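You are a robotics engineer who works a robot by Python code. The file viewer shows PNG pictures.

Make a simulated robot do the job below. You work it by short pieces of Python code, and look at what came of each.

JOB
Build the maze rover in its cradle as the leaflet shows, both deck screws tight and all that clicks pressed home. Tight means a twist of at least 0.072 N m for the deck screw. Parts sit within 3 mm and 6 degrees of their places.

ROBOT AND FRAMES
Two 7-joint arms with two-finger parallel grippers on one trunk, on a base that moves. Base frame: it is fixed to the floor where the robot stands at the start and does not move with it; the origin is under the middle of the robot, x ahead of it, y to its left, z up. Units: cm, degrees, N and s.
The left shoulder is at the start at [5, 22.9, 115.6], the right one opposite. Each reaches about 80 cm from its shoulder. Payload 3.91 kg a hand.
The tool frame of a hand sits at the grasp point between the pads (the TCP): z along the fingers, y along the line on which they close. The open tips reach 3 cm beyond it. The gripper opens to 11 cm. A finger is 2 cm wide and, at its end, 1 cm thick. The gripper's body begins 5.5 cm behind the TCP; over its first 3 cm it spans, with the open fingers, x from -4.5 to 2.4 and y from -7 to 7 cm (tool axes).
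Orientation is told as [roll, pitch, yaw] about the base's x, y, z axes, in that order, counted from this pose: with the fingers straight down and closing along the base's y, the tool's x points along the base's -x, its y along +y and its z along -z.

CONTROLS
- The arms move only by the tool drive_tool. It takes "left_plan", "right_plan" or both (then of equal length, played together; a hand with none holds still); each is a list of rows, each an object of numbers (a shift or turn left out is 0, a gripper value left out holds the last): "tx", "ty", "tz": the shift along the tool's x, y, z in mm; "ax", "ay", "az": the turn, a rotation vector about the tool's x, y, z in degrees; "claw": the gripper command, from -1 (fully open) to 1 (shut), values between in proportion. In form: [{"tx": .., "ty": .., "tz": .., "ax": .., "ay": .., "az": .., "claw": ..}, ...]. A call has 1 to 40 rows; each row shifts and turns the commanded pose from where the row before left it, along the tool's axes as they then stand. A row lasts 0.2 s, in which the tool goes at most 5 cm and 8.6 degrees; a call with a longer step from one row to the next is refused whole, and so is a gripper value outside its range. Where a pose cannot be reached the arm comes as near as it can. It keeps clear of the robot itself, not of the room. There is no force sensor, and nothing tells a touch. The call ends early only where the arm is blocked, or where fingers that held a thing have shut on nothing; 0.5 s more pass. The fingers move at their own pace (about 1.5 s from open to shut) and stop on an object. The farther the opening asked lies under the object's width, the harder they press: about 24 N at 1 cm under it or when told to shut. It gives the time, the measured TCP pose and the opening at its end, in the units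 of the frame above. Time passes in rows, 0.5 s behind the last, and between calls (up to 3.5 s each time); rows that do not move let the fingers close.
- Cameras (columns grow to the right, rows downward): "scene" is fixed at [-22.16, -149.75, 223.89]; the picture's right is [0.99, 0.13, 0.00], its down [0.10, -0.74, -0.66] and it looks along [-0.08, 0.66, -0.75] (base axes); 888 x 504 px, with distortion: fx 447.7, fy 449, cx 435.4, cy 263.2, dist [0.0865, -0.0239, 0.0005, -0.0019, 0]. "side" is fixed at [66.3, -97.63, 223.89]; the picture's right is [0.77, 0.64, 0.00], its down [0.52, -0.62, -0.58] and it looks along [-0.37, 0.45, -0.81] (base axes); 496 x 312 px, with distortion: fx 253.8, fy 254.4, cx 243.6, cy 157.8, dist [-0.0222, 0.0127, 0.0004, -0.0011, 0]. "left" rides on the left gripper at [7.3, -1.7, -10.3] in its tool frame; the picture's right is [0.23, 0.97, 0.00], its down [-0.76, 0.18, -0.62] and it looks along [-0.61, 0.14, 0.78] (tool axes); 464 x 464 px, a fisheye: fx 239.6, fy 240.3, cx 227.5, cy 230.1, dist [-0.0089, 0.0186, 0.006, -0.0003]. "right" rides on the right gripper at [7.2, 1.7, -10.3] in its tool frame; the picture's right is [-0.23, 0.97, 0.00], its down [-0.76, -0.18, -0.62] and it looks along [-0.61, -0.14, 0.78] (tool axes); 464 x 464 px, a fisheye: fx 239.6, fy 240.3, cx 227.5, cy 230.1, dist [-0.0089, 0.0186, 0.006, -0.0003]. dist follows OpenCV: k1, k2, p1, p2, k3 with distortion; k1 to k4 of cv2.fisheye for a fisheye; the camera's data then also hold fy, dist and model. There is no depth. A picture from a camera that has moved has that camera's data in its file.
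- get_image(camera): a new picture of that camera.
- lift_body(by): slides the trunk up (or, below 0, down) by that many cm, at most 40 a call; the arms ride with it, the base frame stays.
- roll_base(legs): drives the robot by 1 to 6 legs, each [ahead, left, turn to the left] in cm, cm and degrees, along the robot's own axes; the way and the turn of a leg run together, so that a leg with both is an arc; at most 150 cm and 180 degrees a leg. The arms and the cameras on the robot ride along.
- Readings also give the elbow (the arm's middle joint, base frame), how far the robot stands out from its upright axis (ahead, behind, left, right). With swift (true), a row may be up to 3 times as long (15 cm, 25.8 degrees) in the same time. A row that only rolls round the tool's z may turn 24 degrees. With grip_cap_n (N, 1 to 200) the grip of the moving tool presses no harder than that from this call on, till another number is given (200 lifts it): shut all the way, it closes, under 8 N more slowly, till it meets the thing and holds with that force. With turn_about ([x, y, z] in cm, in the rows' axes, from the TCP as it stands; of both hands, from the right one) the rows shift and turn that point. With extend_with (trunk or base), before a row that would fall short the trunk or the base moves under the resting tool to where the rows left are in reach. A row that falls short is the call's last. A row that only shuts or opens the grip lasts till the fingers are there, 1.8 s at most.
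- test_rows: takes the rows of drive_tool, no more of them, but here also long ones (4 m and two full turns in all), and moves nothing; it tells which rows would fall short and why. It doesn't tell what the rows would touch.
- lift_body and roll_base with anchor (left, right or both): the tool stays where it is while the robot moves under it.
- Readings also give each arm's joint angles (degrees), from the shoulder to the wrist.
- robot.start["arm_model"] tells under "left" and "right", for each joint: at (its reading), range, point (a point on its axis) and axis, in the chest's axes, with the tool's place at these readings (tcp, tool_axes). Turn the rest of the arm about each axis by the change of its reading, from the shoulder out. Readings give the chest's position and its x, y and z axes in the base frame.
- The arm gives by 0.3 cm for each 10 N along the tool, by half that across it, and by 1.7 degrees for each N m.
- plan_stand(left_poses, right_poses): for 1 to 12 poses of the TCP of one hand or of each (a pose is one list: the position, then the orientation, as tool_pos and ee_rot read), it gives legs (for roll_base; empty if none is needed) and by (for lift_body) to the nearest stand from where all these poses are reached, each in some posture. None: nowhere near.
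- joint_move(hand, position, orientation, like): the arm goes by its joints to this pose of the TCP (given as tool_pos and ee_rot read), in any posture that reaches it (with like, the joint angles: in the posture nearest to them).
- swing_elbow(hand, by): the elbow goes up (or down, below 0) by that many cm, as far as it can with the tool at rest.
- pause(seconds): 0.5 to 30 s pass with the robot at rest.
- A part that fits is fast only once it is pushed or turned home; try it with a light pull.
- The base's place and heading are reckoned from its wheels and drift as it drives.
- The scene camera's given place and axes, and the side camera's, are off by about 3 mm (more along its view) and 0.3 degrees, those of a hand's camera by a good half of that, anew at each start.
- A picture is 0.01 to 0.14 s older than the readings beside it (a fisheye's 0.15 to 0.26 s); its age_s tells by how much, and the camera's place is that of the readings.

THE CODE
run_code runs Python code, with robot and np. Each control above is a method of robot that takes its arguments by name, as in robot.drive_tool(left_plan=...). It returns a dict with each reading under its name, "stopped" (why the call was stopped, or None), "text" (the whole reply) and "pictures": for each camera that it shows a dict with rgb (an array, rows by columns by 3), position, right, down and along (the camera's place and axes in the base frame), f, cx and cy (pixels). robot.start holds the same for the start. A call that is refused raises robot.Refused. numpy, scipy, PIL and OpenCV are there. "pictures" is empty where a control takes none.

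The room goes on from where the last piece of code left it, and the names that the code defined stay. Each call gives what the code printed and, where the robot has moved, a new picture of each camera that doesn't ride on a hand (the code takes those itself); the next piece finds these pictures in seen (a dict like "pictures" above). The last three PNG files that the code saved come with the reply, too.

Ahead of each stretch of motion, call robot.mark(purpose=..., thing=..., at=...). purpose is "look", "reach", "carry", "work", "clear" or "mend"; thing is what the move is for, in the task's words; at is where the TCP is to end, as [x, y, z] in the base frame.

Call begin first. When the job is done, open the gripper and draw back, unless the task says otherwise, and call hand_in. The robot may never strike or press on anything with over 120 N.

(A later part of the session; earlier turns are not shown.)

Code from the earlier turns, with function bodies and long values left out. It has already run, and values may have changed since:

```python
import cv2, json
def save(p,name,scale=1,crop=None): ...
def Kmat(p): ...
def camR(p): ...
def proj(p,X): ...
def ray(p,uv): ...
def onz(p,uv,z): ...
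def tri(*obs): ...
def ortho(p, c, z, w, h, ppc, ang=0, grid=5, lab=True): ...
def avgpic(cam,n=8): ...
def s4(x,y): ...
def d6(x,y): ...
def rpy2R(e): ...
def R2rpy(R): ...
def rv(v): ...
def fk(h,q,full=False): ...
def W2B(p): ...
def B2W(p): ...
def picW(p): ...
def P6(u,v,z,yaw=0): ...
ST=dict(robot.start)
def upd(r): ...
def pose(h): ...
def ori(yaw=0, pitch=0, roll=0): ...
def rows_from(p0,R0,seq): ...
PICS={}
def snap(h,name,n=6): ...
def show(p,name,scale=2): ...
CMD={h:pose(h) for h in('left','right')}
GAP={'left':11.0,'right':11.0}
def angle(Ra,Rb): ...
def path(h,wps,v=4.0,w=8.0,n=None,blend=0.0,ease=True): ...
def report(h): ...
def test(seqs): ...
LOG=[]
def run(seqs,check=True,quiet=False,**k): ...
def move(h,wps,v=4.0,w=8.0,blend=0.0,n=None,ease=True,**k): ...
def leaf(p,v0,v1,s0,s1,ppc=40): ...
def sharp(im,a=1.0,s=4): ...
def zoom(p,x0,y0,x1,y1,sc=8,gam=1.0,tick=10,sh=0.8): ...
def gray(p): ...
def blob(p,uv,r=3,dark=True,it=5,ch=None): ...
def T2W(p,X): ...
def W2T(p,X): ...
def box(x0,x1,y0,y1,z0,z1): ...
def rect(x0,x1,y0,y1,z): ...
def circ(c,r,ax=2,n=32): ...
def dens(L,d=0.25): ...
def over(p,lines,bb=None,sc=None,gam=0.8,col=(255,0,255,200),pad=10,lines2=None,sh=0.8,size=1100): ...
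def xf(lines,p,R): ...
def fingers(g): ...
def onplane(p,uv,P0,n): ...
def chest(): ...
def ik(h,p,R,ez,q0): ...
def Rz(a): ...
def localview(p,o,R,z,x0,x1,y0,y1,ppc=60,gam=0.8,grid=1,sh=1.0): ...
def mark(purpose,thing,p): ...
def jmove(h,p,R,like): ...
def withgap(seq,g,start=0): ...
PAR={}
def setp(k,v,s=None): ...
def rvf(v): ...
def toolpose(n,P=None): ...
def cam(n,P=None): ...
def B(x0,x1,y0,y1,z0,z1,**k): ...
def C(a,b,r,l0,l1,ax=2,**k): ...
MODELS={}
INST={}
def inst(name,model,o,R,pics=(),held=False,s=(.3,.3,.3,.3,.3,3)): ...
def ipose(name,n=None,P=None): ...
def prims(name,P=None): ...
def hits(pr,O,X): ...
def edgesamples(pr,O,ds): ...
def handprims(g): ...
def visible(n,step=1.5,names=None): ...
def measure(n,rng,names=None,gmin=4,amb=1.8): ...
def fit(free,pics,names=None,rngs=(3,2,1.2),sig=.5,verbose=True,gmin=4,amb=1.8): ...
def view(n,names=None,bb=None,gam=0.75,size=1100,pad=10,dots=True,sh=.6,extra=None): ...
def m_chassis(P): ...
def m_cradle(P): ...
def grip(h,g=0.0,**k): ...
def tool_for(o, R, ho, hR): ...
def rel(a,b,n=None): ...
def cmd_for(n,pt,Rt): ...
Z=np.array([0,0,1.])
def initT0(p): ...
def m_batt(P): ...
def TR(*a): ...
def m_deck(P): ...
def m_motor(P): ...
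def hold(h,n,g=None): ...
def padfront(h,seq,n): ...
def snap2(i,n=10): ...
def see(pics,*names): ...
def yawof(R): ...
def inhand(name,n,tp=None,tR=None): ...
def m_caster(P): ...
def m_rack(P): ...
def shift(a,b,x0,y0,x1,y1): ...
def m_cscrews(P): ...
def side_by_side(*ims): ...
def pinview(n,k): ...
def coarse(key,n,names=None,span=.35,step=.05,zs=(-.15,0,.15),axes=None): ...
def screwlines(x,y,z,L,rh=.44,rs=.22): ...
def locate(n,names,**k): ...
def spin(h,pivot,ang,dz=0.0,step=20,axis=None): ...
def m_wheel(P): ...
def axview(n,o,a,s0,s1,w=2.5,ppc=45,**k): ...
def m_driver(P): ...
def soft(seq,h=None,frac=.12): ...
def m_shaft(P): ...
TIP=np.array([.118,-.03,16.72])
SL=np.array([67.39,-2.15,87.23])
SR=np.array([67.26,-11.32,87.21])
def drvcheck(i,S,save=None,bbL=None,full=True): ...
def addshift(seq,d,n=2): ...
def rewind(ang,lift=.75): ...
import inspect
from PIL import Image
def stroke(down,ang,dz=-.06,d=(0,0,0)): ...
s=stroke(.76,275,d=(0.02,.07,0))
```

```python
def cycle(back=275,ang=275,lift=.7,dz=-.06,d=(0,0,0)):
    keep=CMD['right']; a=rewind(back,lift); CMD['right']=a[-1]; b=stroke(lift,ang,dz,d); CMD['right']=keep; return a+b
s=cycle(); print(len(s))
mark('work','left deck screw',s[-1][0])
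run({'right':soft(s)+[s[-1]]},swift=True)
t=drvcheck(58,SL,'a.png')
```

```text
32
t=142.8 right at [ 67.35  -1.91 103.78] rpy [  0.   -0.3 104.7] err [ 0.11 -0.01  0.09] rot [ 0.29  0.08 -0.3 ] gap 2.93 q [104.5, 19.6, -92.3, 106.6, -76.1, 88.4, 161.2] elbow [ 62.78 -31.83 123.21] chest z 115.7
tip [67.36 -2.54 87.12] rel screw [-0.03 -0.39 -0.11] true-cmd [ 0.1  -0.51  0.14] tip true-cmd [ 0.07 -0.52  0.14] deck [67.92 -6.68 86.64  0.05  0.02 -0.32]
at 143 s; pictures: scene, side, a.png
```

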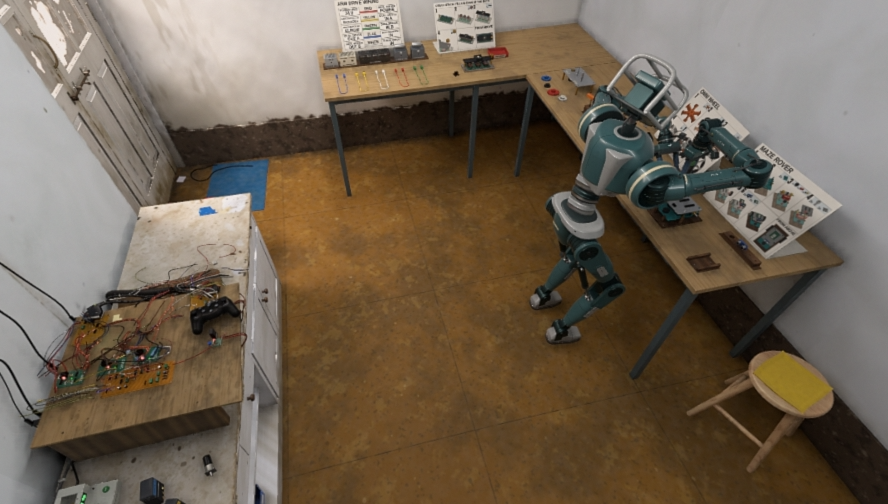

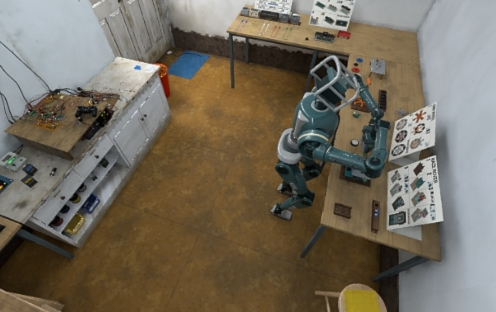

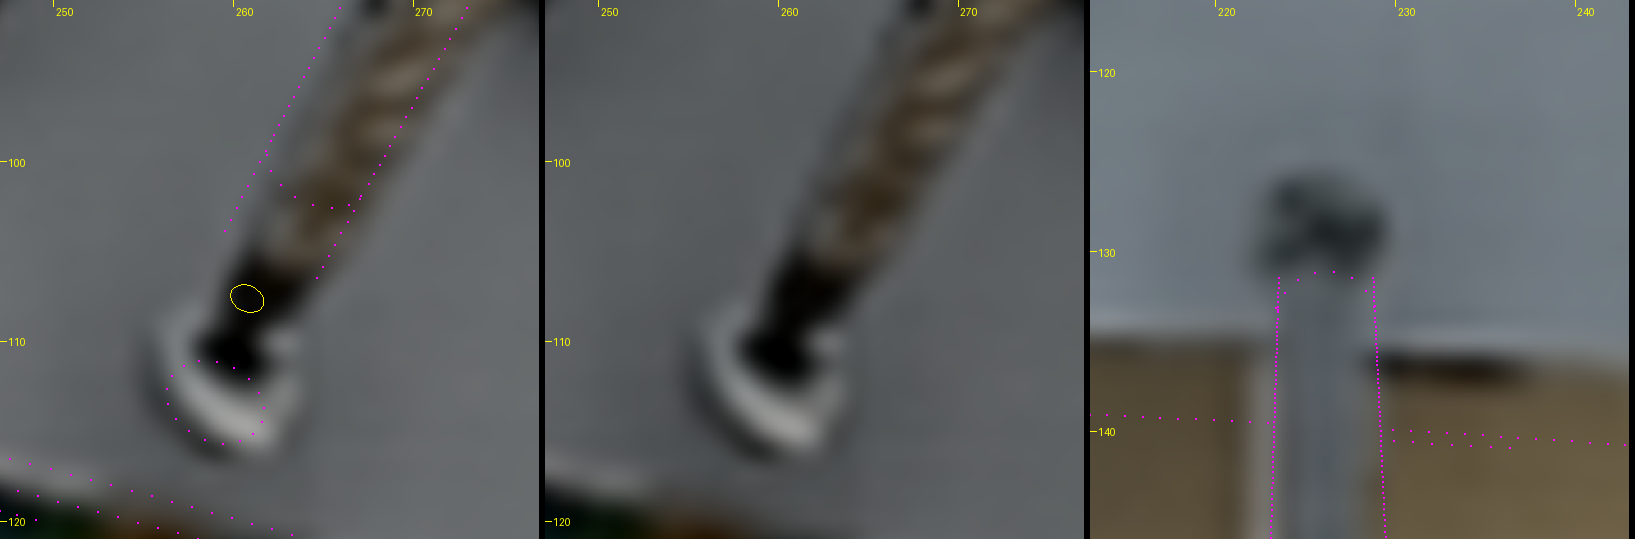

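```python
side_by_side(view('L57',bb=(180,0,360,180),size=800,dots=False),view('L58',bb=(180,0,360,180),size=800,dots=False)).save('a.png')
side_by_side(view('R57',bb=(100,0,360,260),size=800),view('R58',bb=(100,0,360,260),size=800)).save('b.png')
```

```text
at 143 s; pictures: a.png, b.png
```

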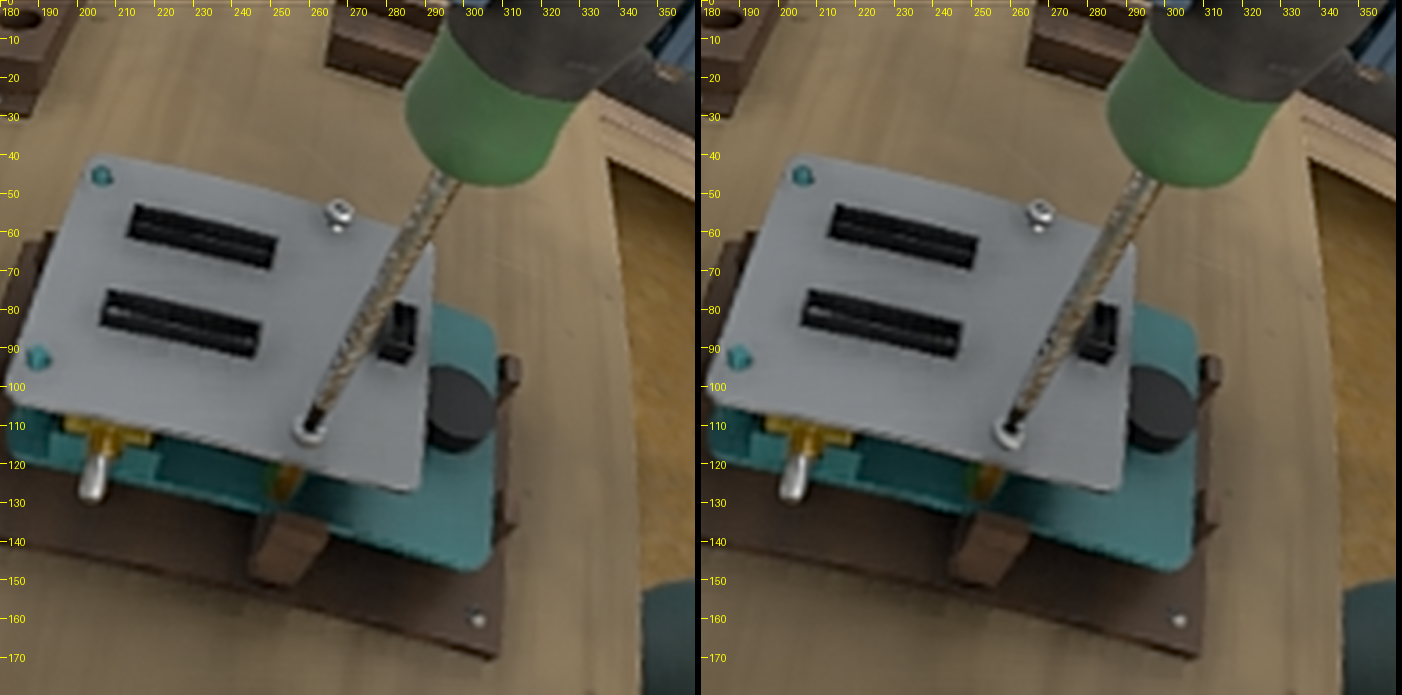

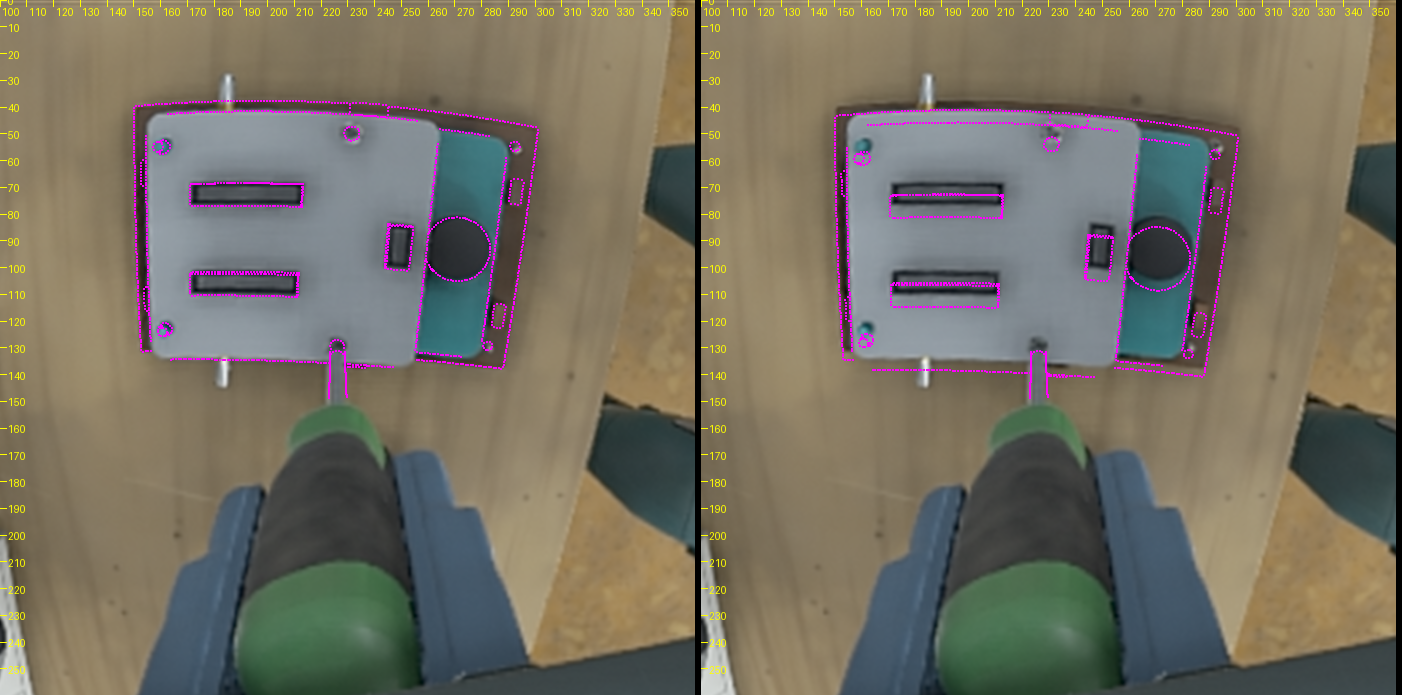

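```python
def drvcheck(i,S,save=None,new=True,prev=None,hb=(280,8,335,52)):
    l,r=f'L{i}',f'R{i}'
    if new: snap2(i,12)
    see(l+' '+r,'cradle','deck1','ch9','w1','cas1','drvR'); INST['drvR']['via'][l]=r
    for n in(l,r): locate(n,['cradle','w1','deck1','cas1'],verbose=False)
    fit(['d_'+l,'d_'+r,'p_deck1'],[l,r],names=['cradle','w1','deck1'],rngs=(2,1.2),verbose=False)
    tp,tR=toolpose(r); t=tp+tR@TIP; c=PICS[r]['cmd']; print('tip',t,'rel screw',t-S,'true-cmd',tp-c[0],'tip true-cmd',t-(c[0]+c[1]@TIP),'deck',PAR['p_deck1'])
    if prev:
        print('L handle',shift(f'L{prev}',l,*hb),'L deck',shift(f'L{prev}',l,200,48,255,98),'L wheel',shift(f'L{prev}',l,215,183,275,243),'R handle',shift(f'R{prev}',r,195,200,255,255),'R deck',shift(f'R{prev}',r,165,60,220,115))
    u=proj(cam(l),S).round(); bb=np.r_[u-[13,19],u+[17,11]]
    ims=[view(l,bb=bb,size=620,extra=circ(t,.1),gam=.9),view(l,bb=bb,size=620,dots=False,gam=1),view(r,bb=(213,116,243,146),size=620,gam=.9)]
    if save: side_by_side(*ims).save(save)
    return t
PAR['p_deck1'][:]=[67.92,-6.75,86.58,.02,.01,-.32]; PAR['d_R58'][:]=0
t=drvcheck(58,SL,'a.png',new=False,prev=57)
c=cam('L58'); print(proj(c,t+Z*8),proj(c,t+Z*7.9),proj(c,t+Z*8+[0,.1,0]))
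```

```text
tip [67.35 -2.09 87.12] rel screw [-0.04  0.06 -0.11] true-cmd [ 0.08 -0.17  0.15] tip true-cmd [ 0.06 -0.08  0.15] deck [67.92 -6.76 86.58  0.04  0.04 -0.33]
L handle ([0.28, 0.35], 0.997) L deck ([0.0, -0.02], 1.0) L wheel ([0.02, -0.02], 0.999) R handle ([-0.05, -0.06], 0.999) R deck ([-0.14, 0.1], 0.998)
[289.37  57.68] [288.9   58.53] [289.34  58.49]
at 143 s; pictures: a.png
```

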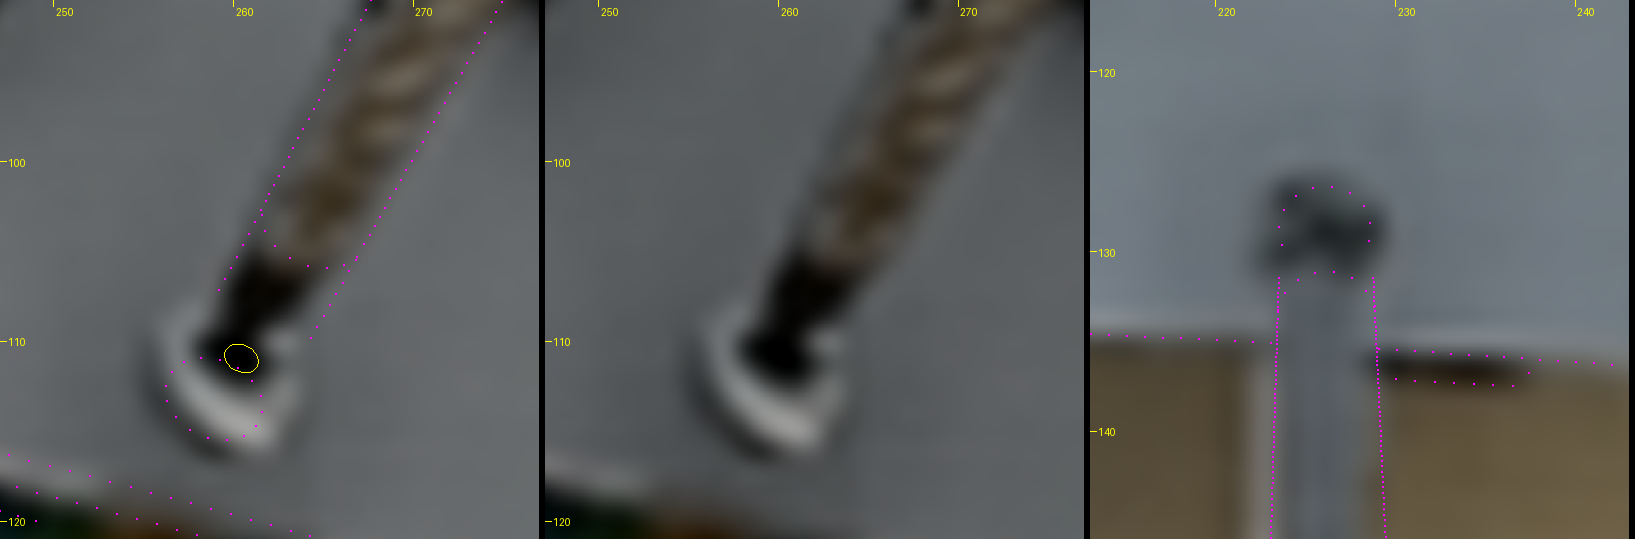

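```python
print(list(MODELS.keys())); print([k for k in INST.keys()])
print({k:v for k,v in PAR.items() if not k.startswith('d_') and ('sc' in k.lower())})
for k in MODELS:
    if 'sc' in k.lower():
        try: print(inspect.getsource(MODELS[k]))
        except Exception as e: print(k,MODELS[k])
ims=[view(n,bb=(250,100,272,122),size=500,dots=False,gam=1) for n in ['L56','L57','L58']]+[view('L58',bb=(256,45,278,67),size=500,dots=False,gam=1)]
side_by_side(*ims).save('a.png')
```

```text
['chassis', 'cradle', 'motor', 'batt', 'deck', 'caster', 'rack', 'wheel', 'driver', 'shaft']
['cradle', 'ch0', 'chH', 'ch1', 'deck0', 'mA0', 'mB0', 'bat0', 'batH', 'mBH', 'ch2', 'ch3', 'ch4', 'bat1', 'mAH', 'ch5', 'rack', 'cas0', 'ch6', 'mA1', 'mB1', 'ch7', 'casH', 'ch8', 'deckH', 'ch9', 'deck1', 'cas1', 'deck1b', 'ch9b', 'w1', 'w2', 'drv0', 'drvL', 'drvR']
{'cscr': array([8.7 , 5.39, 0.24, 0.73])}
at 143 s; pictures: a.png
```

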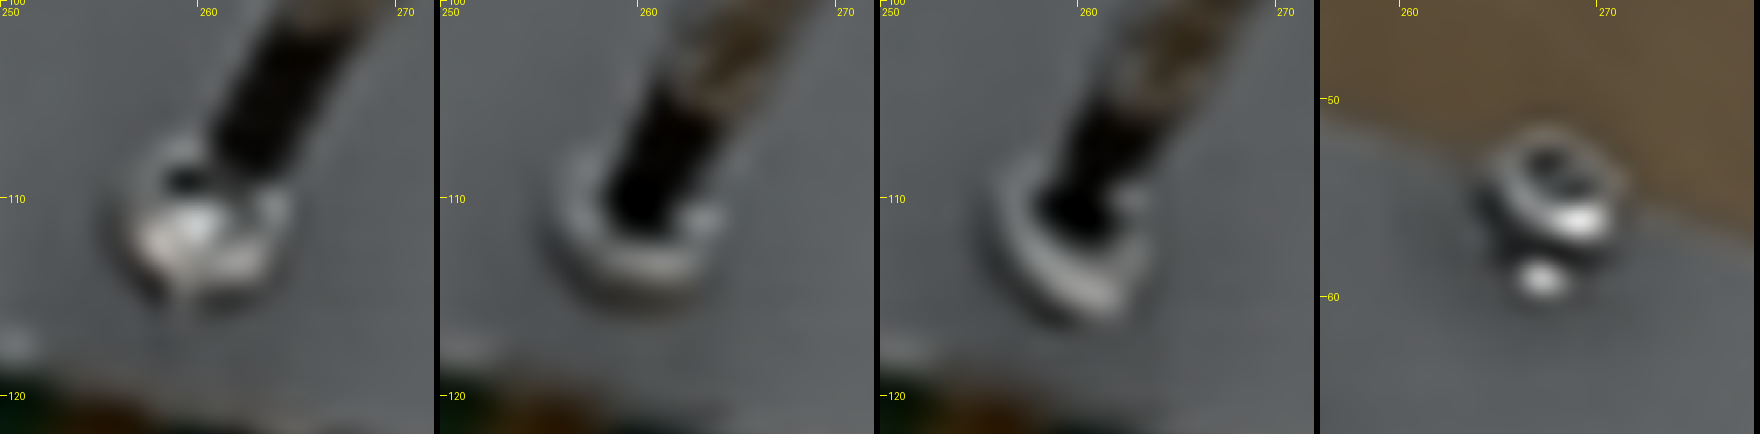

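```python
s=cycle(dz=-.05)
mark('work','left deck screw',s[-1][0])
run({'right':soft(s)+[s[-1]]},swift=True)
t=drvcheck(59,SL,'a.png',prev=58)
```

```text
t=149.7 right at [ 67.4   -2.07 103.74] rpy [  0.3  -0.1 105.1] err [ 0.16 -0.17  0.1 ] rot [0.02 0.32 0.1 ] gap 2.93 q [109.3, 19.1, -97.6, 106.4, -72.5, 83.9, 159.5] elbow [ 62.62 -31.54 125.49] chest z 115.71
tip [67.35 -2.1  87.07] rel screw [-0.04  0.05 -0.16] true-cmd [ 0.09 -0.11  0.15] tip true-cmd [ 0.05 -0.09  0.15] deck [67.92 -6.76 86.58  0.04  0.04 -0.12]
L handle ([0.27, 1.13], 0.99) L deck ([-0.12, 0.38], 0.996) L wheel ([-0.14, 0.22], 0.997) R handle ([-0.03, -0.09], 0.999) R deck ([-0.17, 0.24], 0.996)
at 150 s; pictures: scene, side, a.png
```

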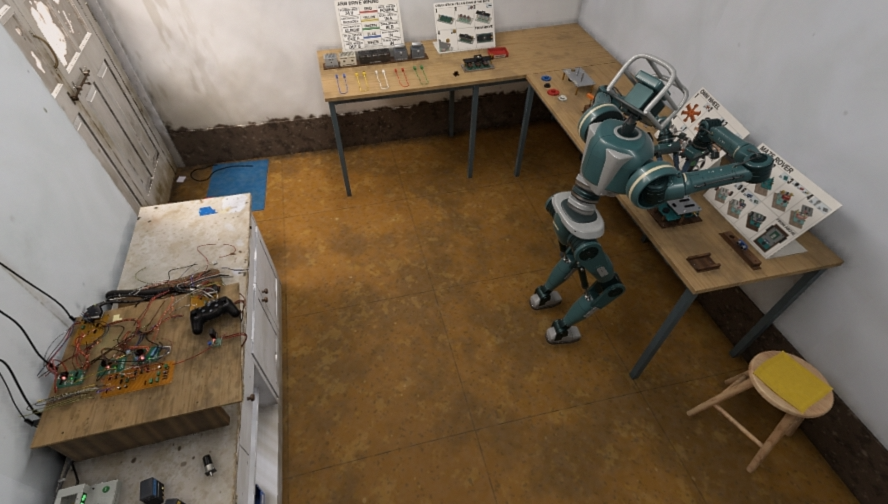

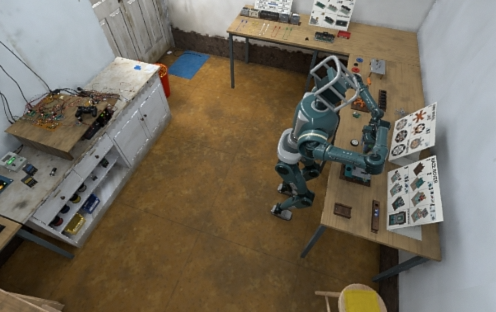

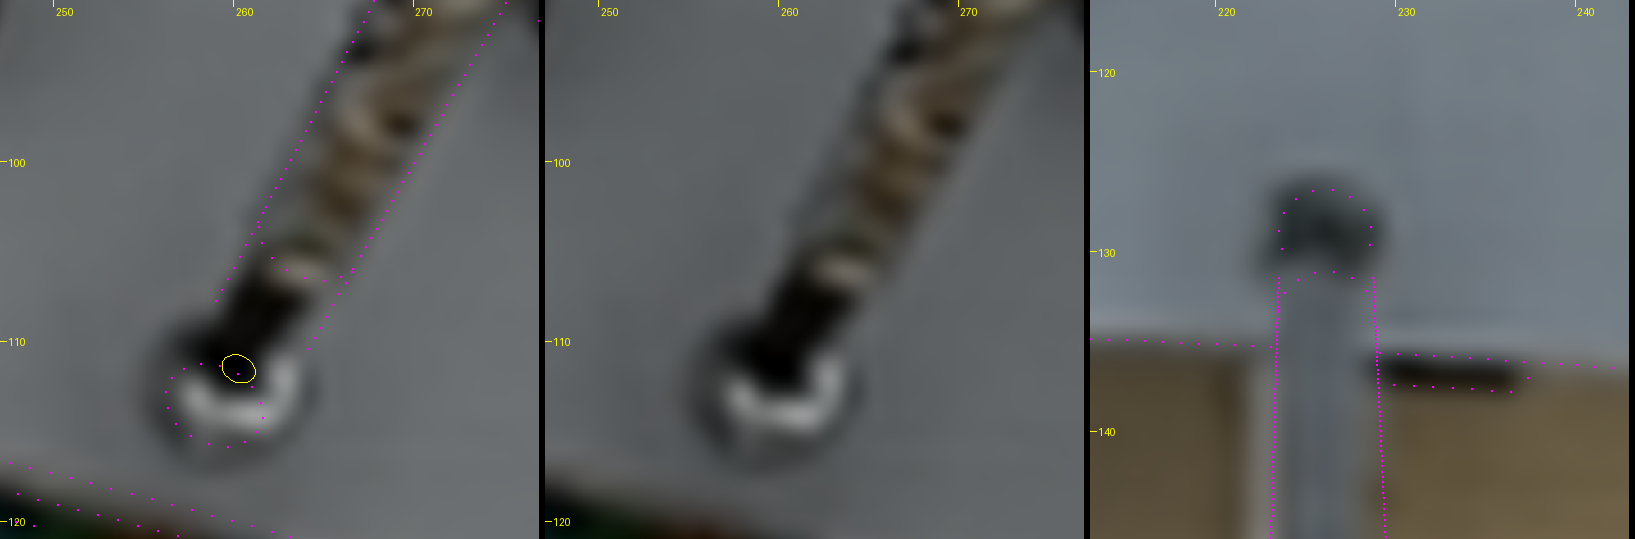

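```python
print(GAP)
s=cycle(ang=95,dz=-.0)
mark('work','left deck screw',s[-1][0])
run({'right':soft(s)+[s[-1]]},swift=True,grip_cap_n=9)
t=drvcheck(60,SL,'a.png',prev=59)
side_by_side(view('R59',bb=(160,120,300,270),size=700,dots=False),view('R60',bb=(160,120,300,270),size=700,dots=False)).save('b.png')
```

```text
{'left': 6.5, 'right': 0}
t=154.8 right at [ 67.5   -2.2  103.79] rpy [ -0.1  -0.4 -74.6] err [ 0.15 -0.08  0.15] rot [-0.41 -0.01  0.4 ] gap 2.93 q [97.6, 19.4, -84.6, 106.2, -80.8, 95.9, -18.4] elbow [ 64.13 -31.53 119.5 ] chest z 115.41
tip [67.47 -2.13 87.01] rel screw [ 0.08  0.02 -0.22] true-cmd [0.18 0.   0.09] tip true-cmd [ 0.17 -0.11  0.09] deck [67.91 -6.74 86.61  0.07  0.02 -0.02]
L handle ([-1.65, -1.13], 0.987) L deck ([0.19, -0.14], 0.999) L wheel ([0.09, -0.02], 0.998) R handle ([-0.66, 0.78], 0.869) R deck ([1.78, 3.12], 0.328)
at 155 s; pictures: scene, side, a.png, b.png
```

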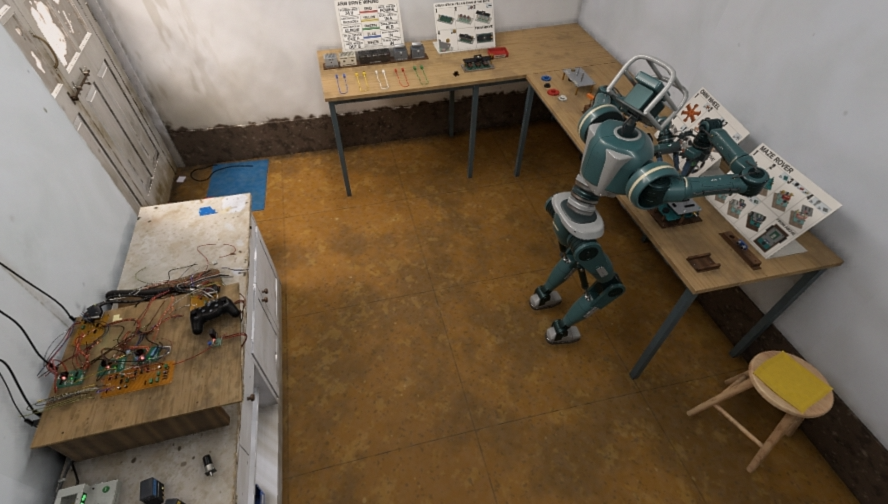

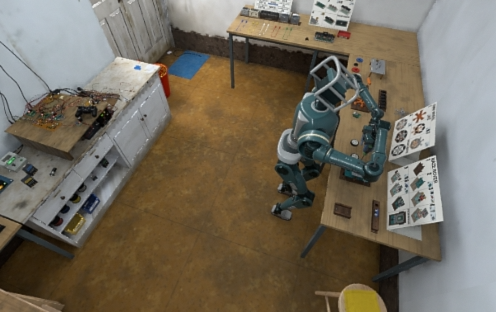

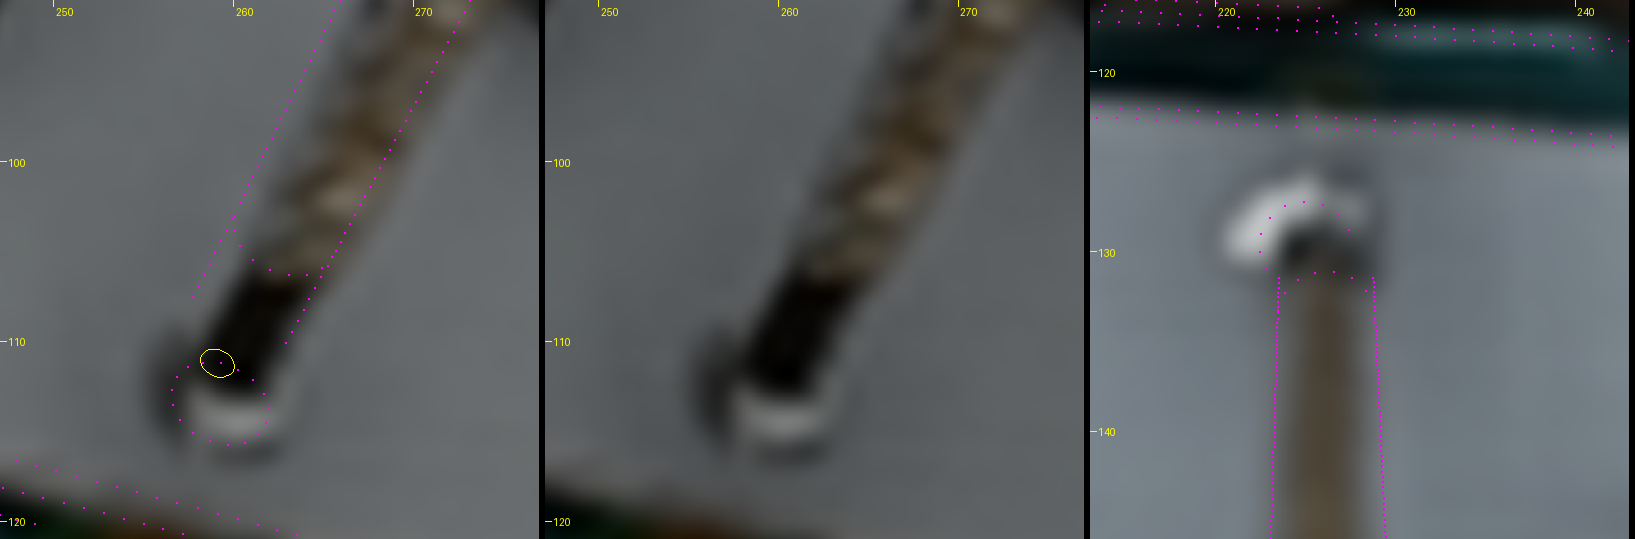

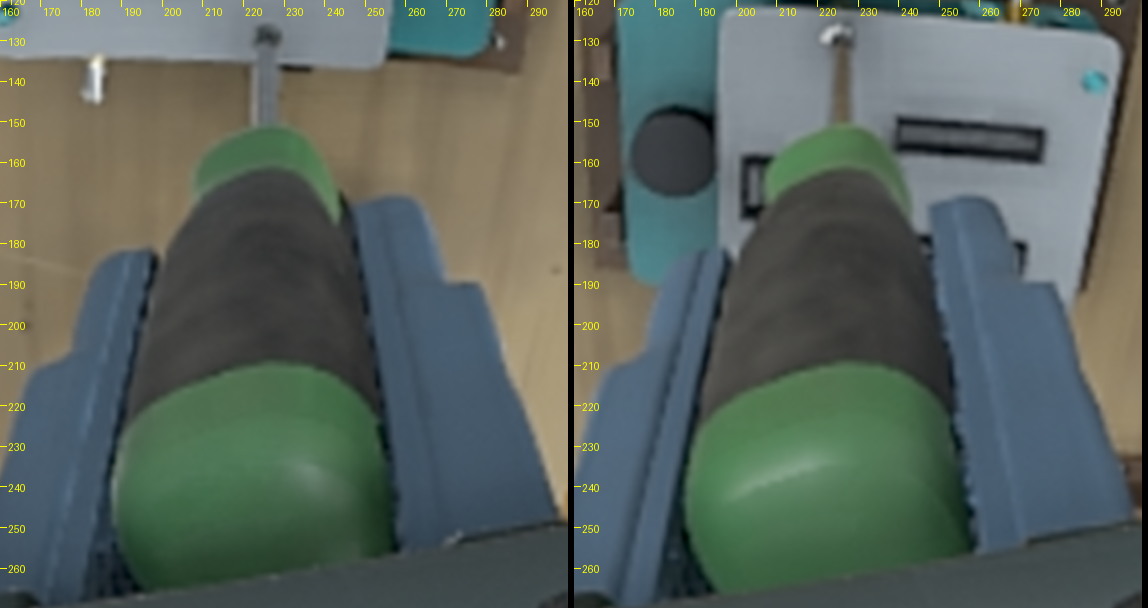

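```python
from scipy.ndimage import gaussian_filter
def hp(n,s1=.8,s2=4):
    g=np.log(gray(PICS[n]).astype(np.float32)+3); return (gaussian_filter(g,s1)-gaussian_filter(g,s2)).astype(np.float32)
def hshift(a,b,x0,y0,x1,y1,**k):
    A=hp(a,**k)[y0:y1,x0:x1]; Bm=hp(b,**k); W=np.array([[1,0,x0],[0,1,y0]],np.float32)
    try: cc,W=cv2.findTransformECC(A,Bm,W,cv2.MOTION_TRANSLATION,(3,100,1e-6),None,1)
    except cv2.error: return None
    return np.round(W[:,2]-[x0,y0],2).tolist(),round(cc,3)
def green(n):
    a=PICS[n]['rgb'].astype(np.float32); return np.clip((a[...,1]-np.maximum(a[...,0],a[...,2]))/(a.sum(2)/3+5)/.3,0,1).astype(np.float32)
def gshift(a,b,x0,y0,x1,y1):
    A=green(a)[y0:y1,x0:x1]; W=np.array([[1,0,x0],[0,1,y0]],np.float32)
    try: cc,W=cv2.findTransformECC(A,green(b),W,cv2.MOTION_TRANSLATION,(3,100,1e-6),None,1)
    except cv2.error: return None
    return np.round(W[:,2]-[x0,y0],2).tolist(),round(cc,3)
def handle(a,b,save='b.png'):
    a,b=f'R{a}',f'R{b}'
    print('rubber texture',hshift(a,b,212,172,238,202),'green cap',gshift(a,b,183,203,262,252),'green neck',gshift(a,b,203,146,248,178))
    hs=[Image.fromarray(np.clip(128+hp(n)[140:270,175:275]*2500,0,255).astype('uint8')).resize((400,520),Image.BICUBIC).convert('RGB') for n in(a,b)]
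    side_by_side(view(a,bb=(175,140,275,270),size=598,dots=False),view(b,bb=(175,140,275,270),size=598,dots=False),*hs).save(save)
handle(59,60)
s=spin('right',TIP,90,-.02)
mark('work','left deck screw',s[-1][0])
run({'right':soft(s)+[s[-1]]},swift=True)
t=drvcheck(61,SL,'a.png',prev=60); handle(60,61)
```

```text
rubber texture ([-0.4, 0.09], 0.864) green cap ([-1.07, -0.05], 0.982) green neck ([-0.7, -0.17], 0.943)
t=156.6 right at [ 67.37  -2.   103.71] rpy [   0.3   -0.1 -164.8] err [0.18 0.08 0.09] rot [-0.32  0.02  0.2 ] gap 2.93 q [101.8, 19.4, -89.5, 106.6, -78.0, 91.4, 71.4] elbow [ 63.59 -31.62 121.64] chest z 115.55
tip [67.42 -2.15 86.95] rel screw [ 0.03  0.   -0.28] true-cmd [0.11 0.01 0.05] tip true-cmd [ 0.12 -0.14  0.05] deck [67.91 -6.76 86.57  0.05  0.07 -0.2 ]
L handle ([0.69, 1.53], 0.938) L deck ([-0.15, -0.03], 0.999) L wheel ([-0.12, -0.02], 0.998) R handle ([0.31, -3.91], 0.813) R deck ([-0.57, 3.3], 0.414)
rubber texture ([0.49, -0.31], 0.839) green cap ([0.72, -0.24], 0.99) green neck ([0.71, 0.33], 0.969)
at 157 s; pictures: scene, side, a.png, b.png
```

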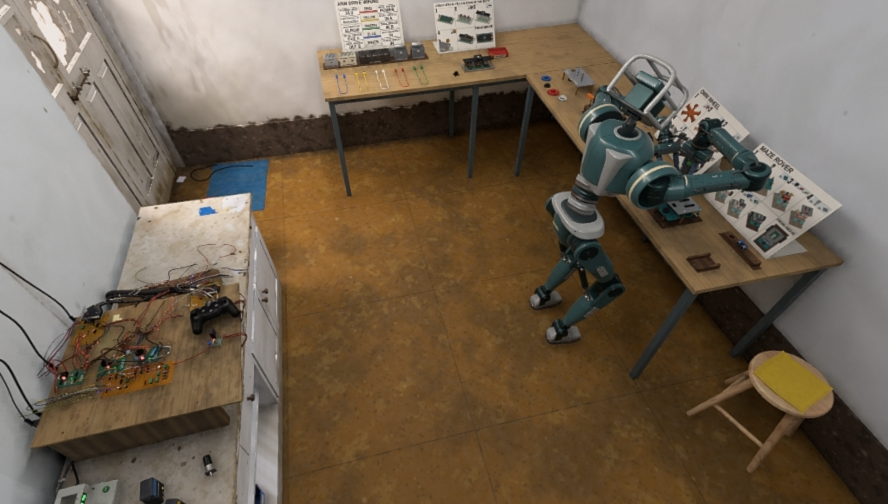

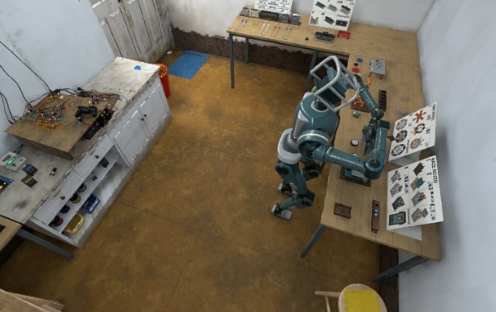

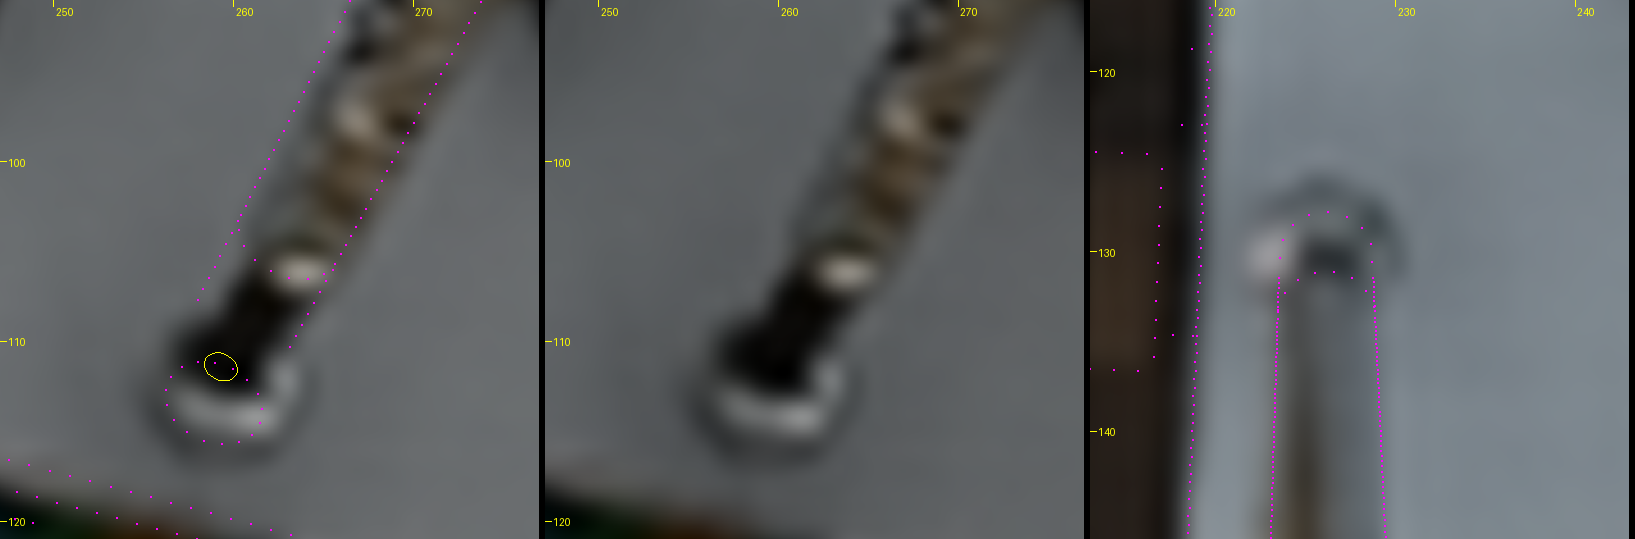

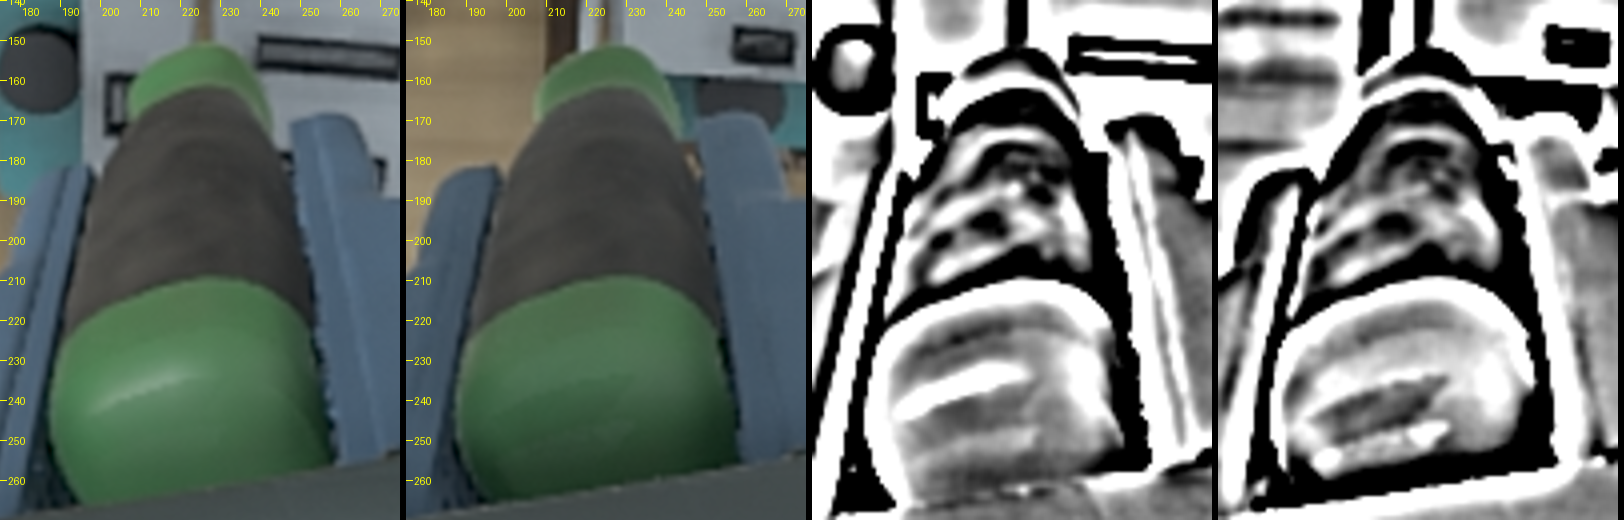

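```python
s=spin('right',TIP,90,-.03)
mark('work','left deck screw',s[-1][0])
run({'right':soft(s)+[s[-1]]},swift=True)
t=drvcheck(62,SL,'a.png',prev=59); handle(61,62); handle(59,62)
```

```text
t=158.4 right at [ 67.34  -1.9  103.65] rpy [ -0.1   0.3 105.1] err [0.1  0.01 0.06] rot [-0.26 -0.17  0.1 ] gap 2.92 q [106.9, 19.1, -94.8, 106.6, -74.6, 86.4, 160.6] elbow [ 62.81 -31.53 124.28] chest z 115.55
tip [67.39 -2.11 86.99] rel screw [ 0.    0.04 -0.24] true-cmd [ 0.07 -0.03  0.12] tip true-cmd [ 0.1  -0.1   0.12] deck [67.91 -6.74 86.59  0.04  0.01 -0.1 ]
L handle ([-0.39, 0.26], 0.994) L deck ([0.12, -0.05], 0.999) L wheel ([0.04, -0.02], 0.999) R handle ([-0.06, -0.21], 0.996) R deck ([0.13, 0.74], 0.991)
rubber texture ([-0.01, 0.15], 0.93) green cap ([0.26, -0.08], 0.994) green neck ([0.31, 0.01], 0.972)
rubber texture ([-0.04, 0.0], 0.989) green cap ([-0.08, -0.24], 0.997) green neck ([0.29, 0.17], 0.996)
at 158 s; pictures: scene, side, a.png, b.png
```

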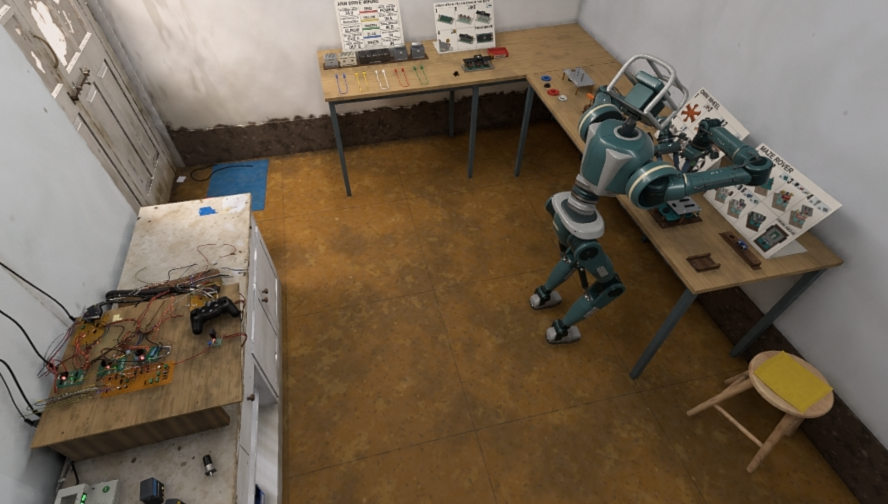

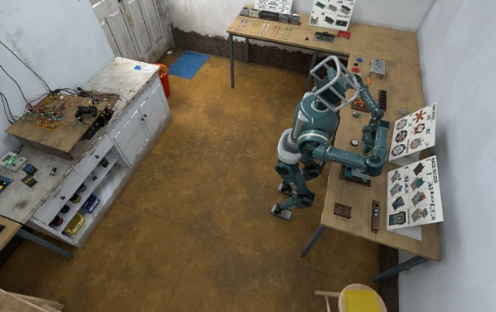

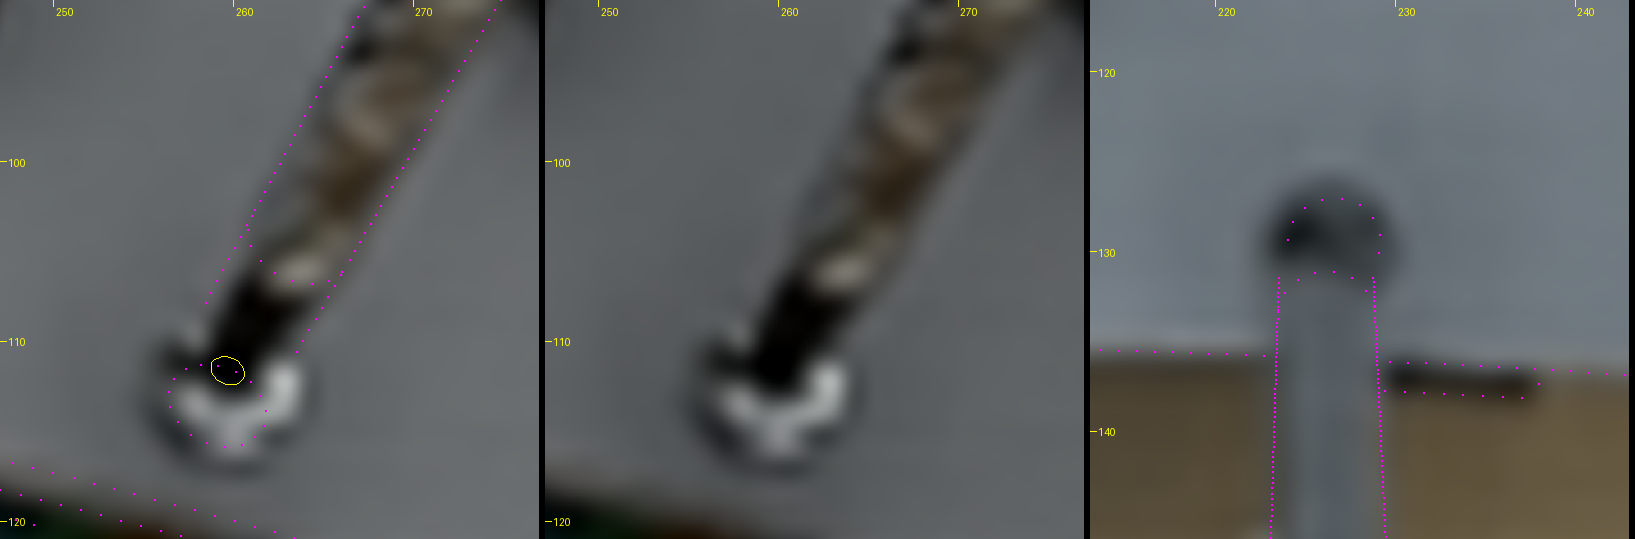

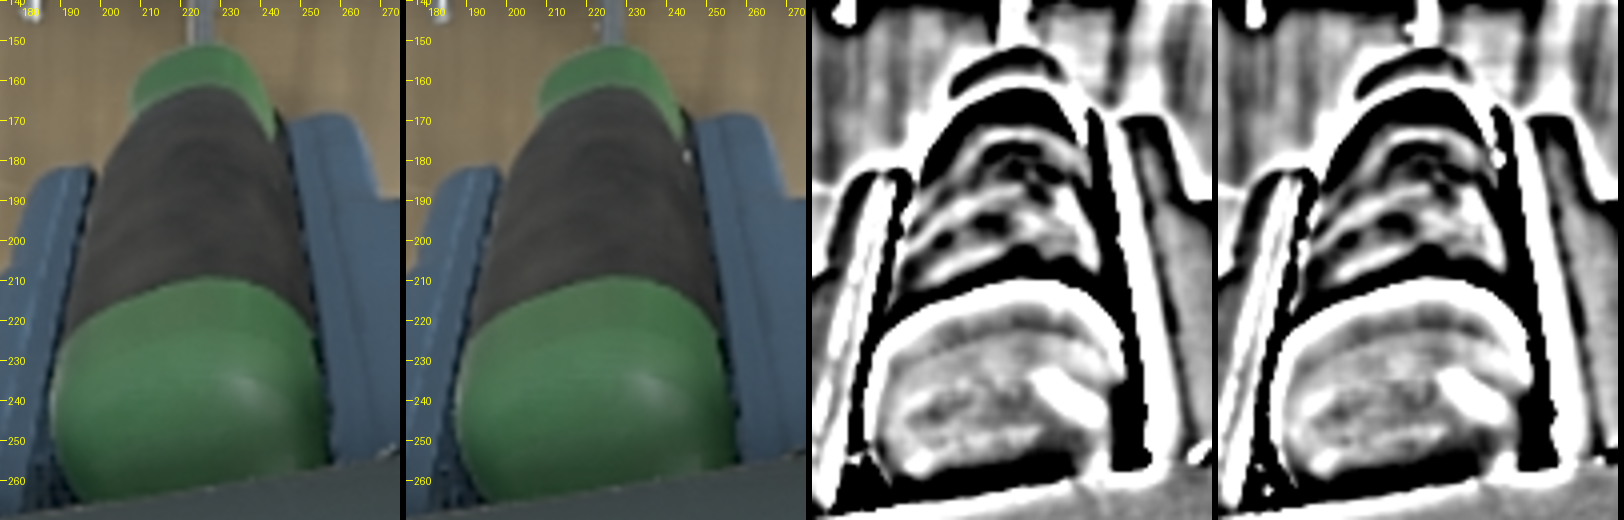

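```python
Image.fromarray(PICS['R62']['rgb'].astype('uint8')).resize((928,928)).save('a.png')
```

```text
at 158 s; pictures: a.png
```

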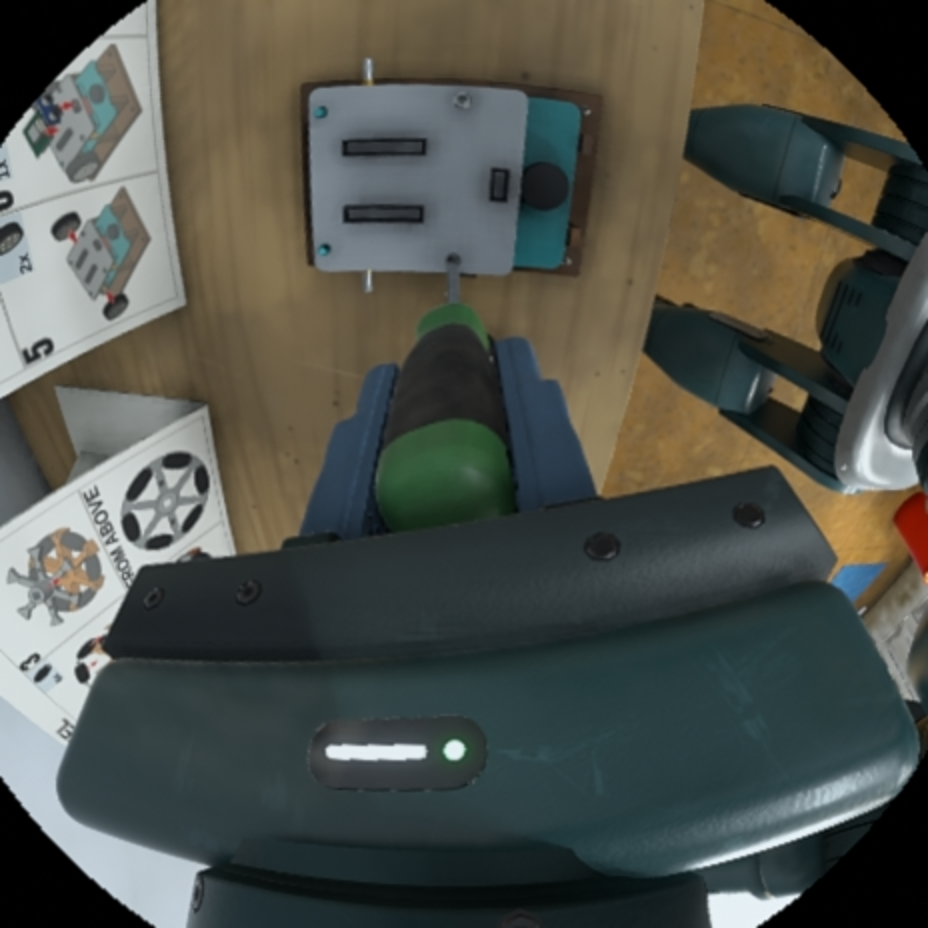

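```python
from scipy.ndimage import map_coordinates
from scipy.optimize import least_squares
def polymask(polys):
    m=np.zeros((464,464),np.uint8)
    for p in polys: cv2.fillPoly(m,[np.array(p,np.int32)],1)
    return m>0
def onplane(c,uv,p0,nrm):
    r=ray(c,uv); t=((np.array(p0)-c['position'])@nrm)/(r@nrm); return c['position']+r*t[:,None]
def dense(a,b,X,uv,pivot,verbose=True):
    A=hp(a,1,4); Bm=hp(b,1,4); c=cam(a); Ia=A[uv[:,1],uv[:,0]]
    def f(x):
        Y=(X-pivot-x[:3])@rv(x[3:])+pivot; q=proj(c,Y)
        return map_coordinates(Bs,[q[:,1],q[:,0]],order=3,prefilter=False)-Ia
    from scipy.ndimage import spline_filter
    Bs=spline_filter(Bm.astype(float),3)
    r=least_squares(f,np.zeros(6)+1e-4,loss='soft_l1',f_scale=.01,x_scale=.05,diff_step=None)
    cov=np.linalg.inv(r.jac.T@r.jac)*np.mean(r.fun**2)*12
    return r.x,np.sqrt(np.diag(cov))
def pts105(a):
    c=cam(a); out=[];UV=[]
    n60=np.array([-np.sin(np.radians(60)),0,.5])
    for polys,p0,nrm in [([[(88,5),(345,5),(315,170),(300,235),(285,175),(255,150),(305,145),(308,35),(145,28),(145,150),(195,160),(160,200),(140,260),(122,265),(108,195),(45,187),(100,158)]],(0,0,79.92),Z),
        ([[(75,15),(88,150),(3,190),(3,110),(35,55)]],(87.6,0,83),n60),([[(100,207),(112,272),(68,278),(28,360),(3,320),(3,268)]],(89.3,12,83),Rz(-6.5)@n60),
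        ([[(358,5),(385,5),(432,58),(385,46),(350,48)],[(322,190),(410,248),(385,228),(308,240)]],(0,0,0),Z)]:
        y,x=np.nonzero(polymask(polys)); uv=np.c_[x,y]; out.append(onplane(c,uv.astype(float),p0,nrm)); UV.append(uv)
    return np.vstack(out),np.vstack(UV)
def tipmove(a,b):
    a,b=f'R{a}',f'R{b}'; X,uv=pts105(a); tp,tR=toolpose(a); x,s=dense(a,b,X,uv,tp+tR@TIP); print(a,b,'tip move',np.round(x,3).tolist(),'sd',np.round(s,3).tolist())
for a,b in[(57,58),(58,59),(59,62),(57,62)]: tipmove(a,b)
```

```text
R57 R58 tip move [0.001, 0.004, -0.035, 0.158, -0.167, -0.093] sd [0.002, 0.002, 0.003, 0.006, 0.006, 0.005]
R58 R59 tip move [-0.024, -0.024, -0.057, -0.185, -0.127, 0.008] sd [0.001, 0.001, 0.002, 0.004, 0.004, 0.003]
R59 R62 tip move [0.066, -0.035, -0.049, -0.194, -0.07, -0.591] sd [0.003, 0.003, 0.005, 0.01, 0.01, 0.009]
R57 R62 tip move [0.045, -0.058, -0.142, -0.215, -0.362, -0.668] sd [0.004, 0.004, 0.006, 0.012, 0.014, 0.011]
at 158 s; pictures: none, as the robot has not moved
```

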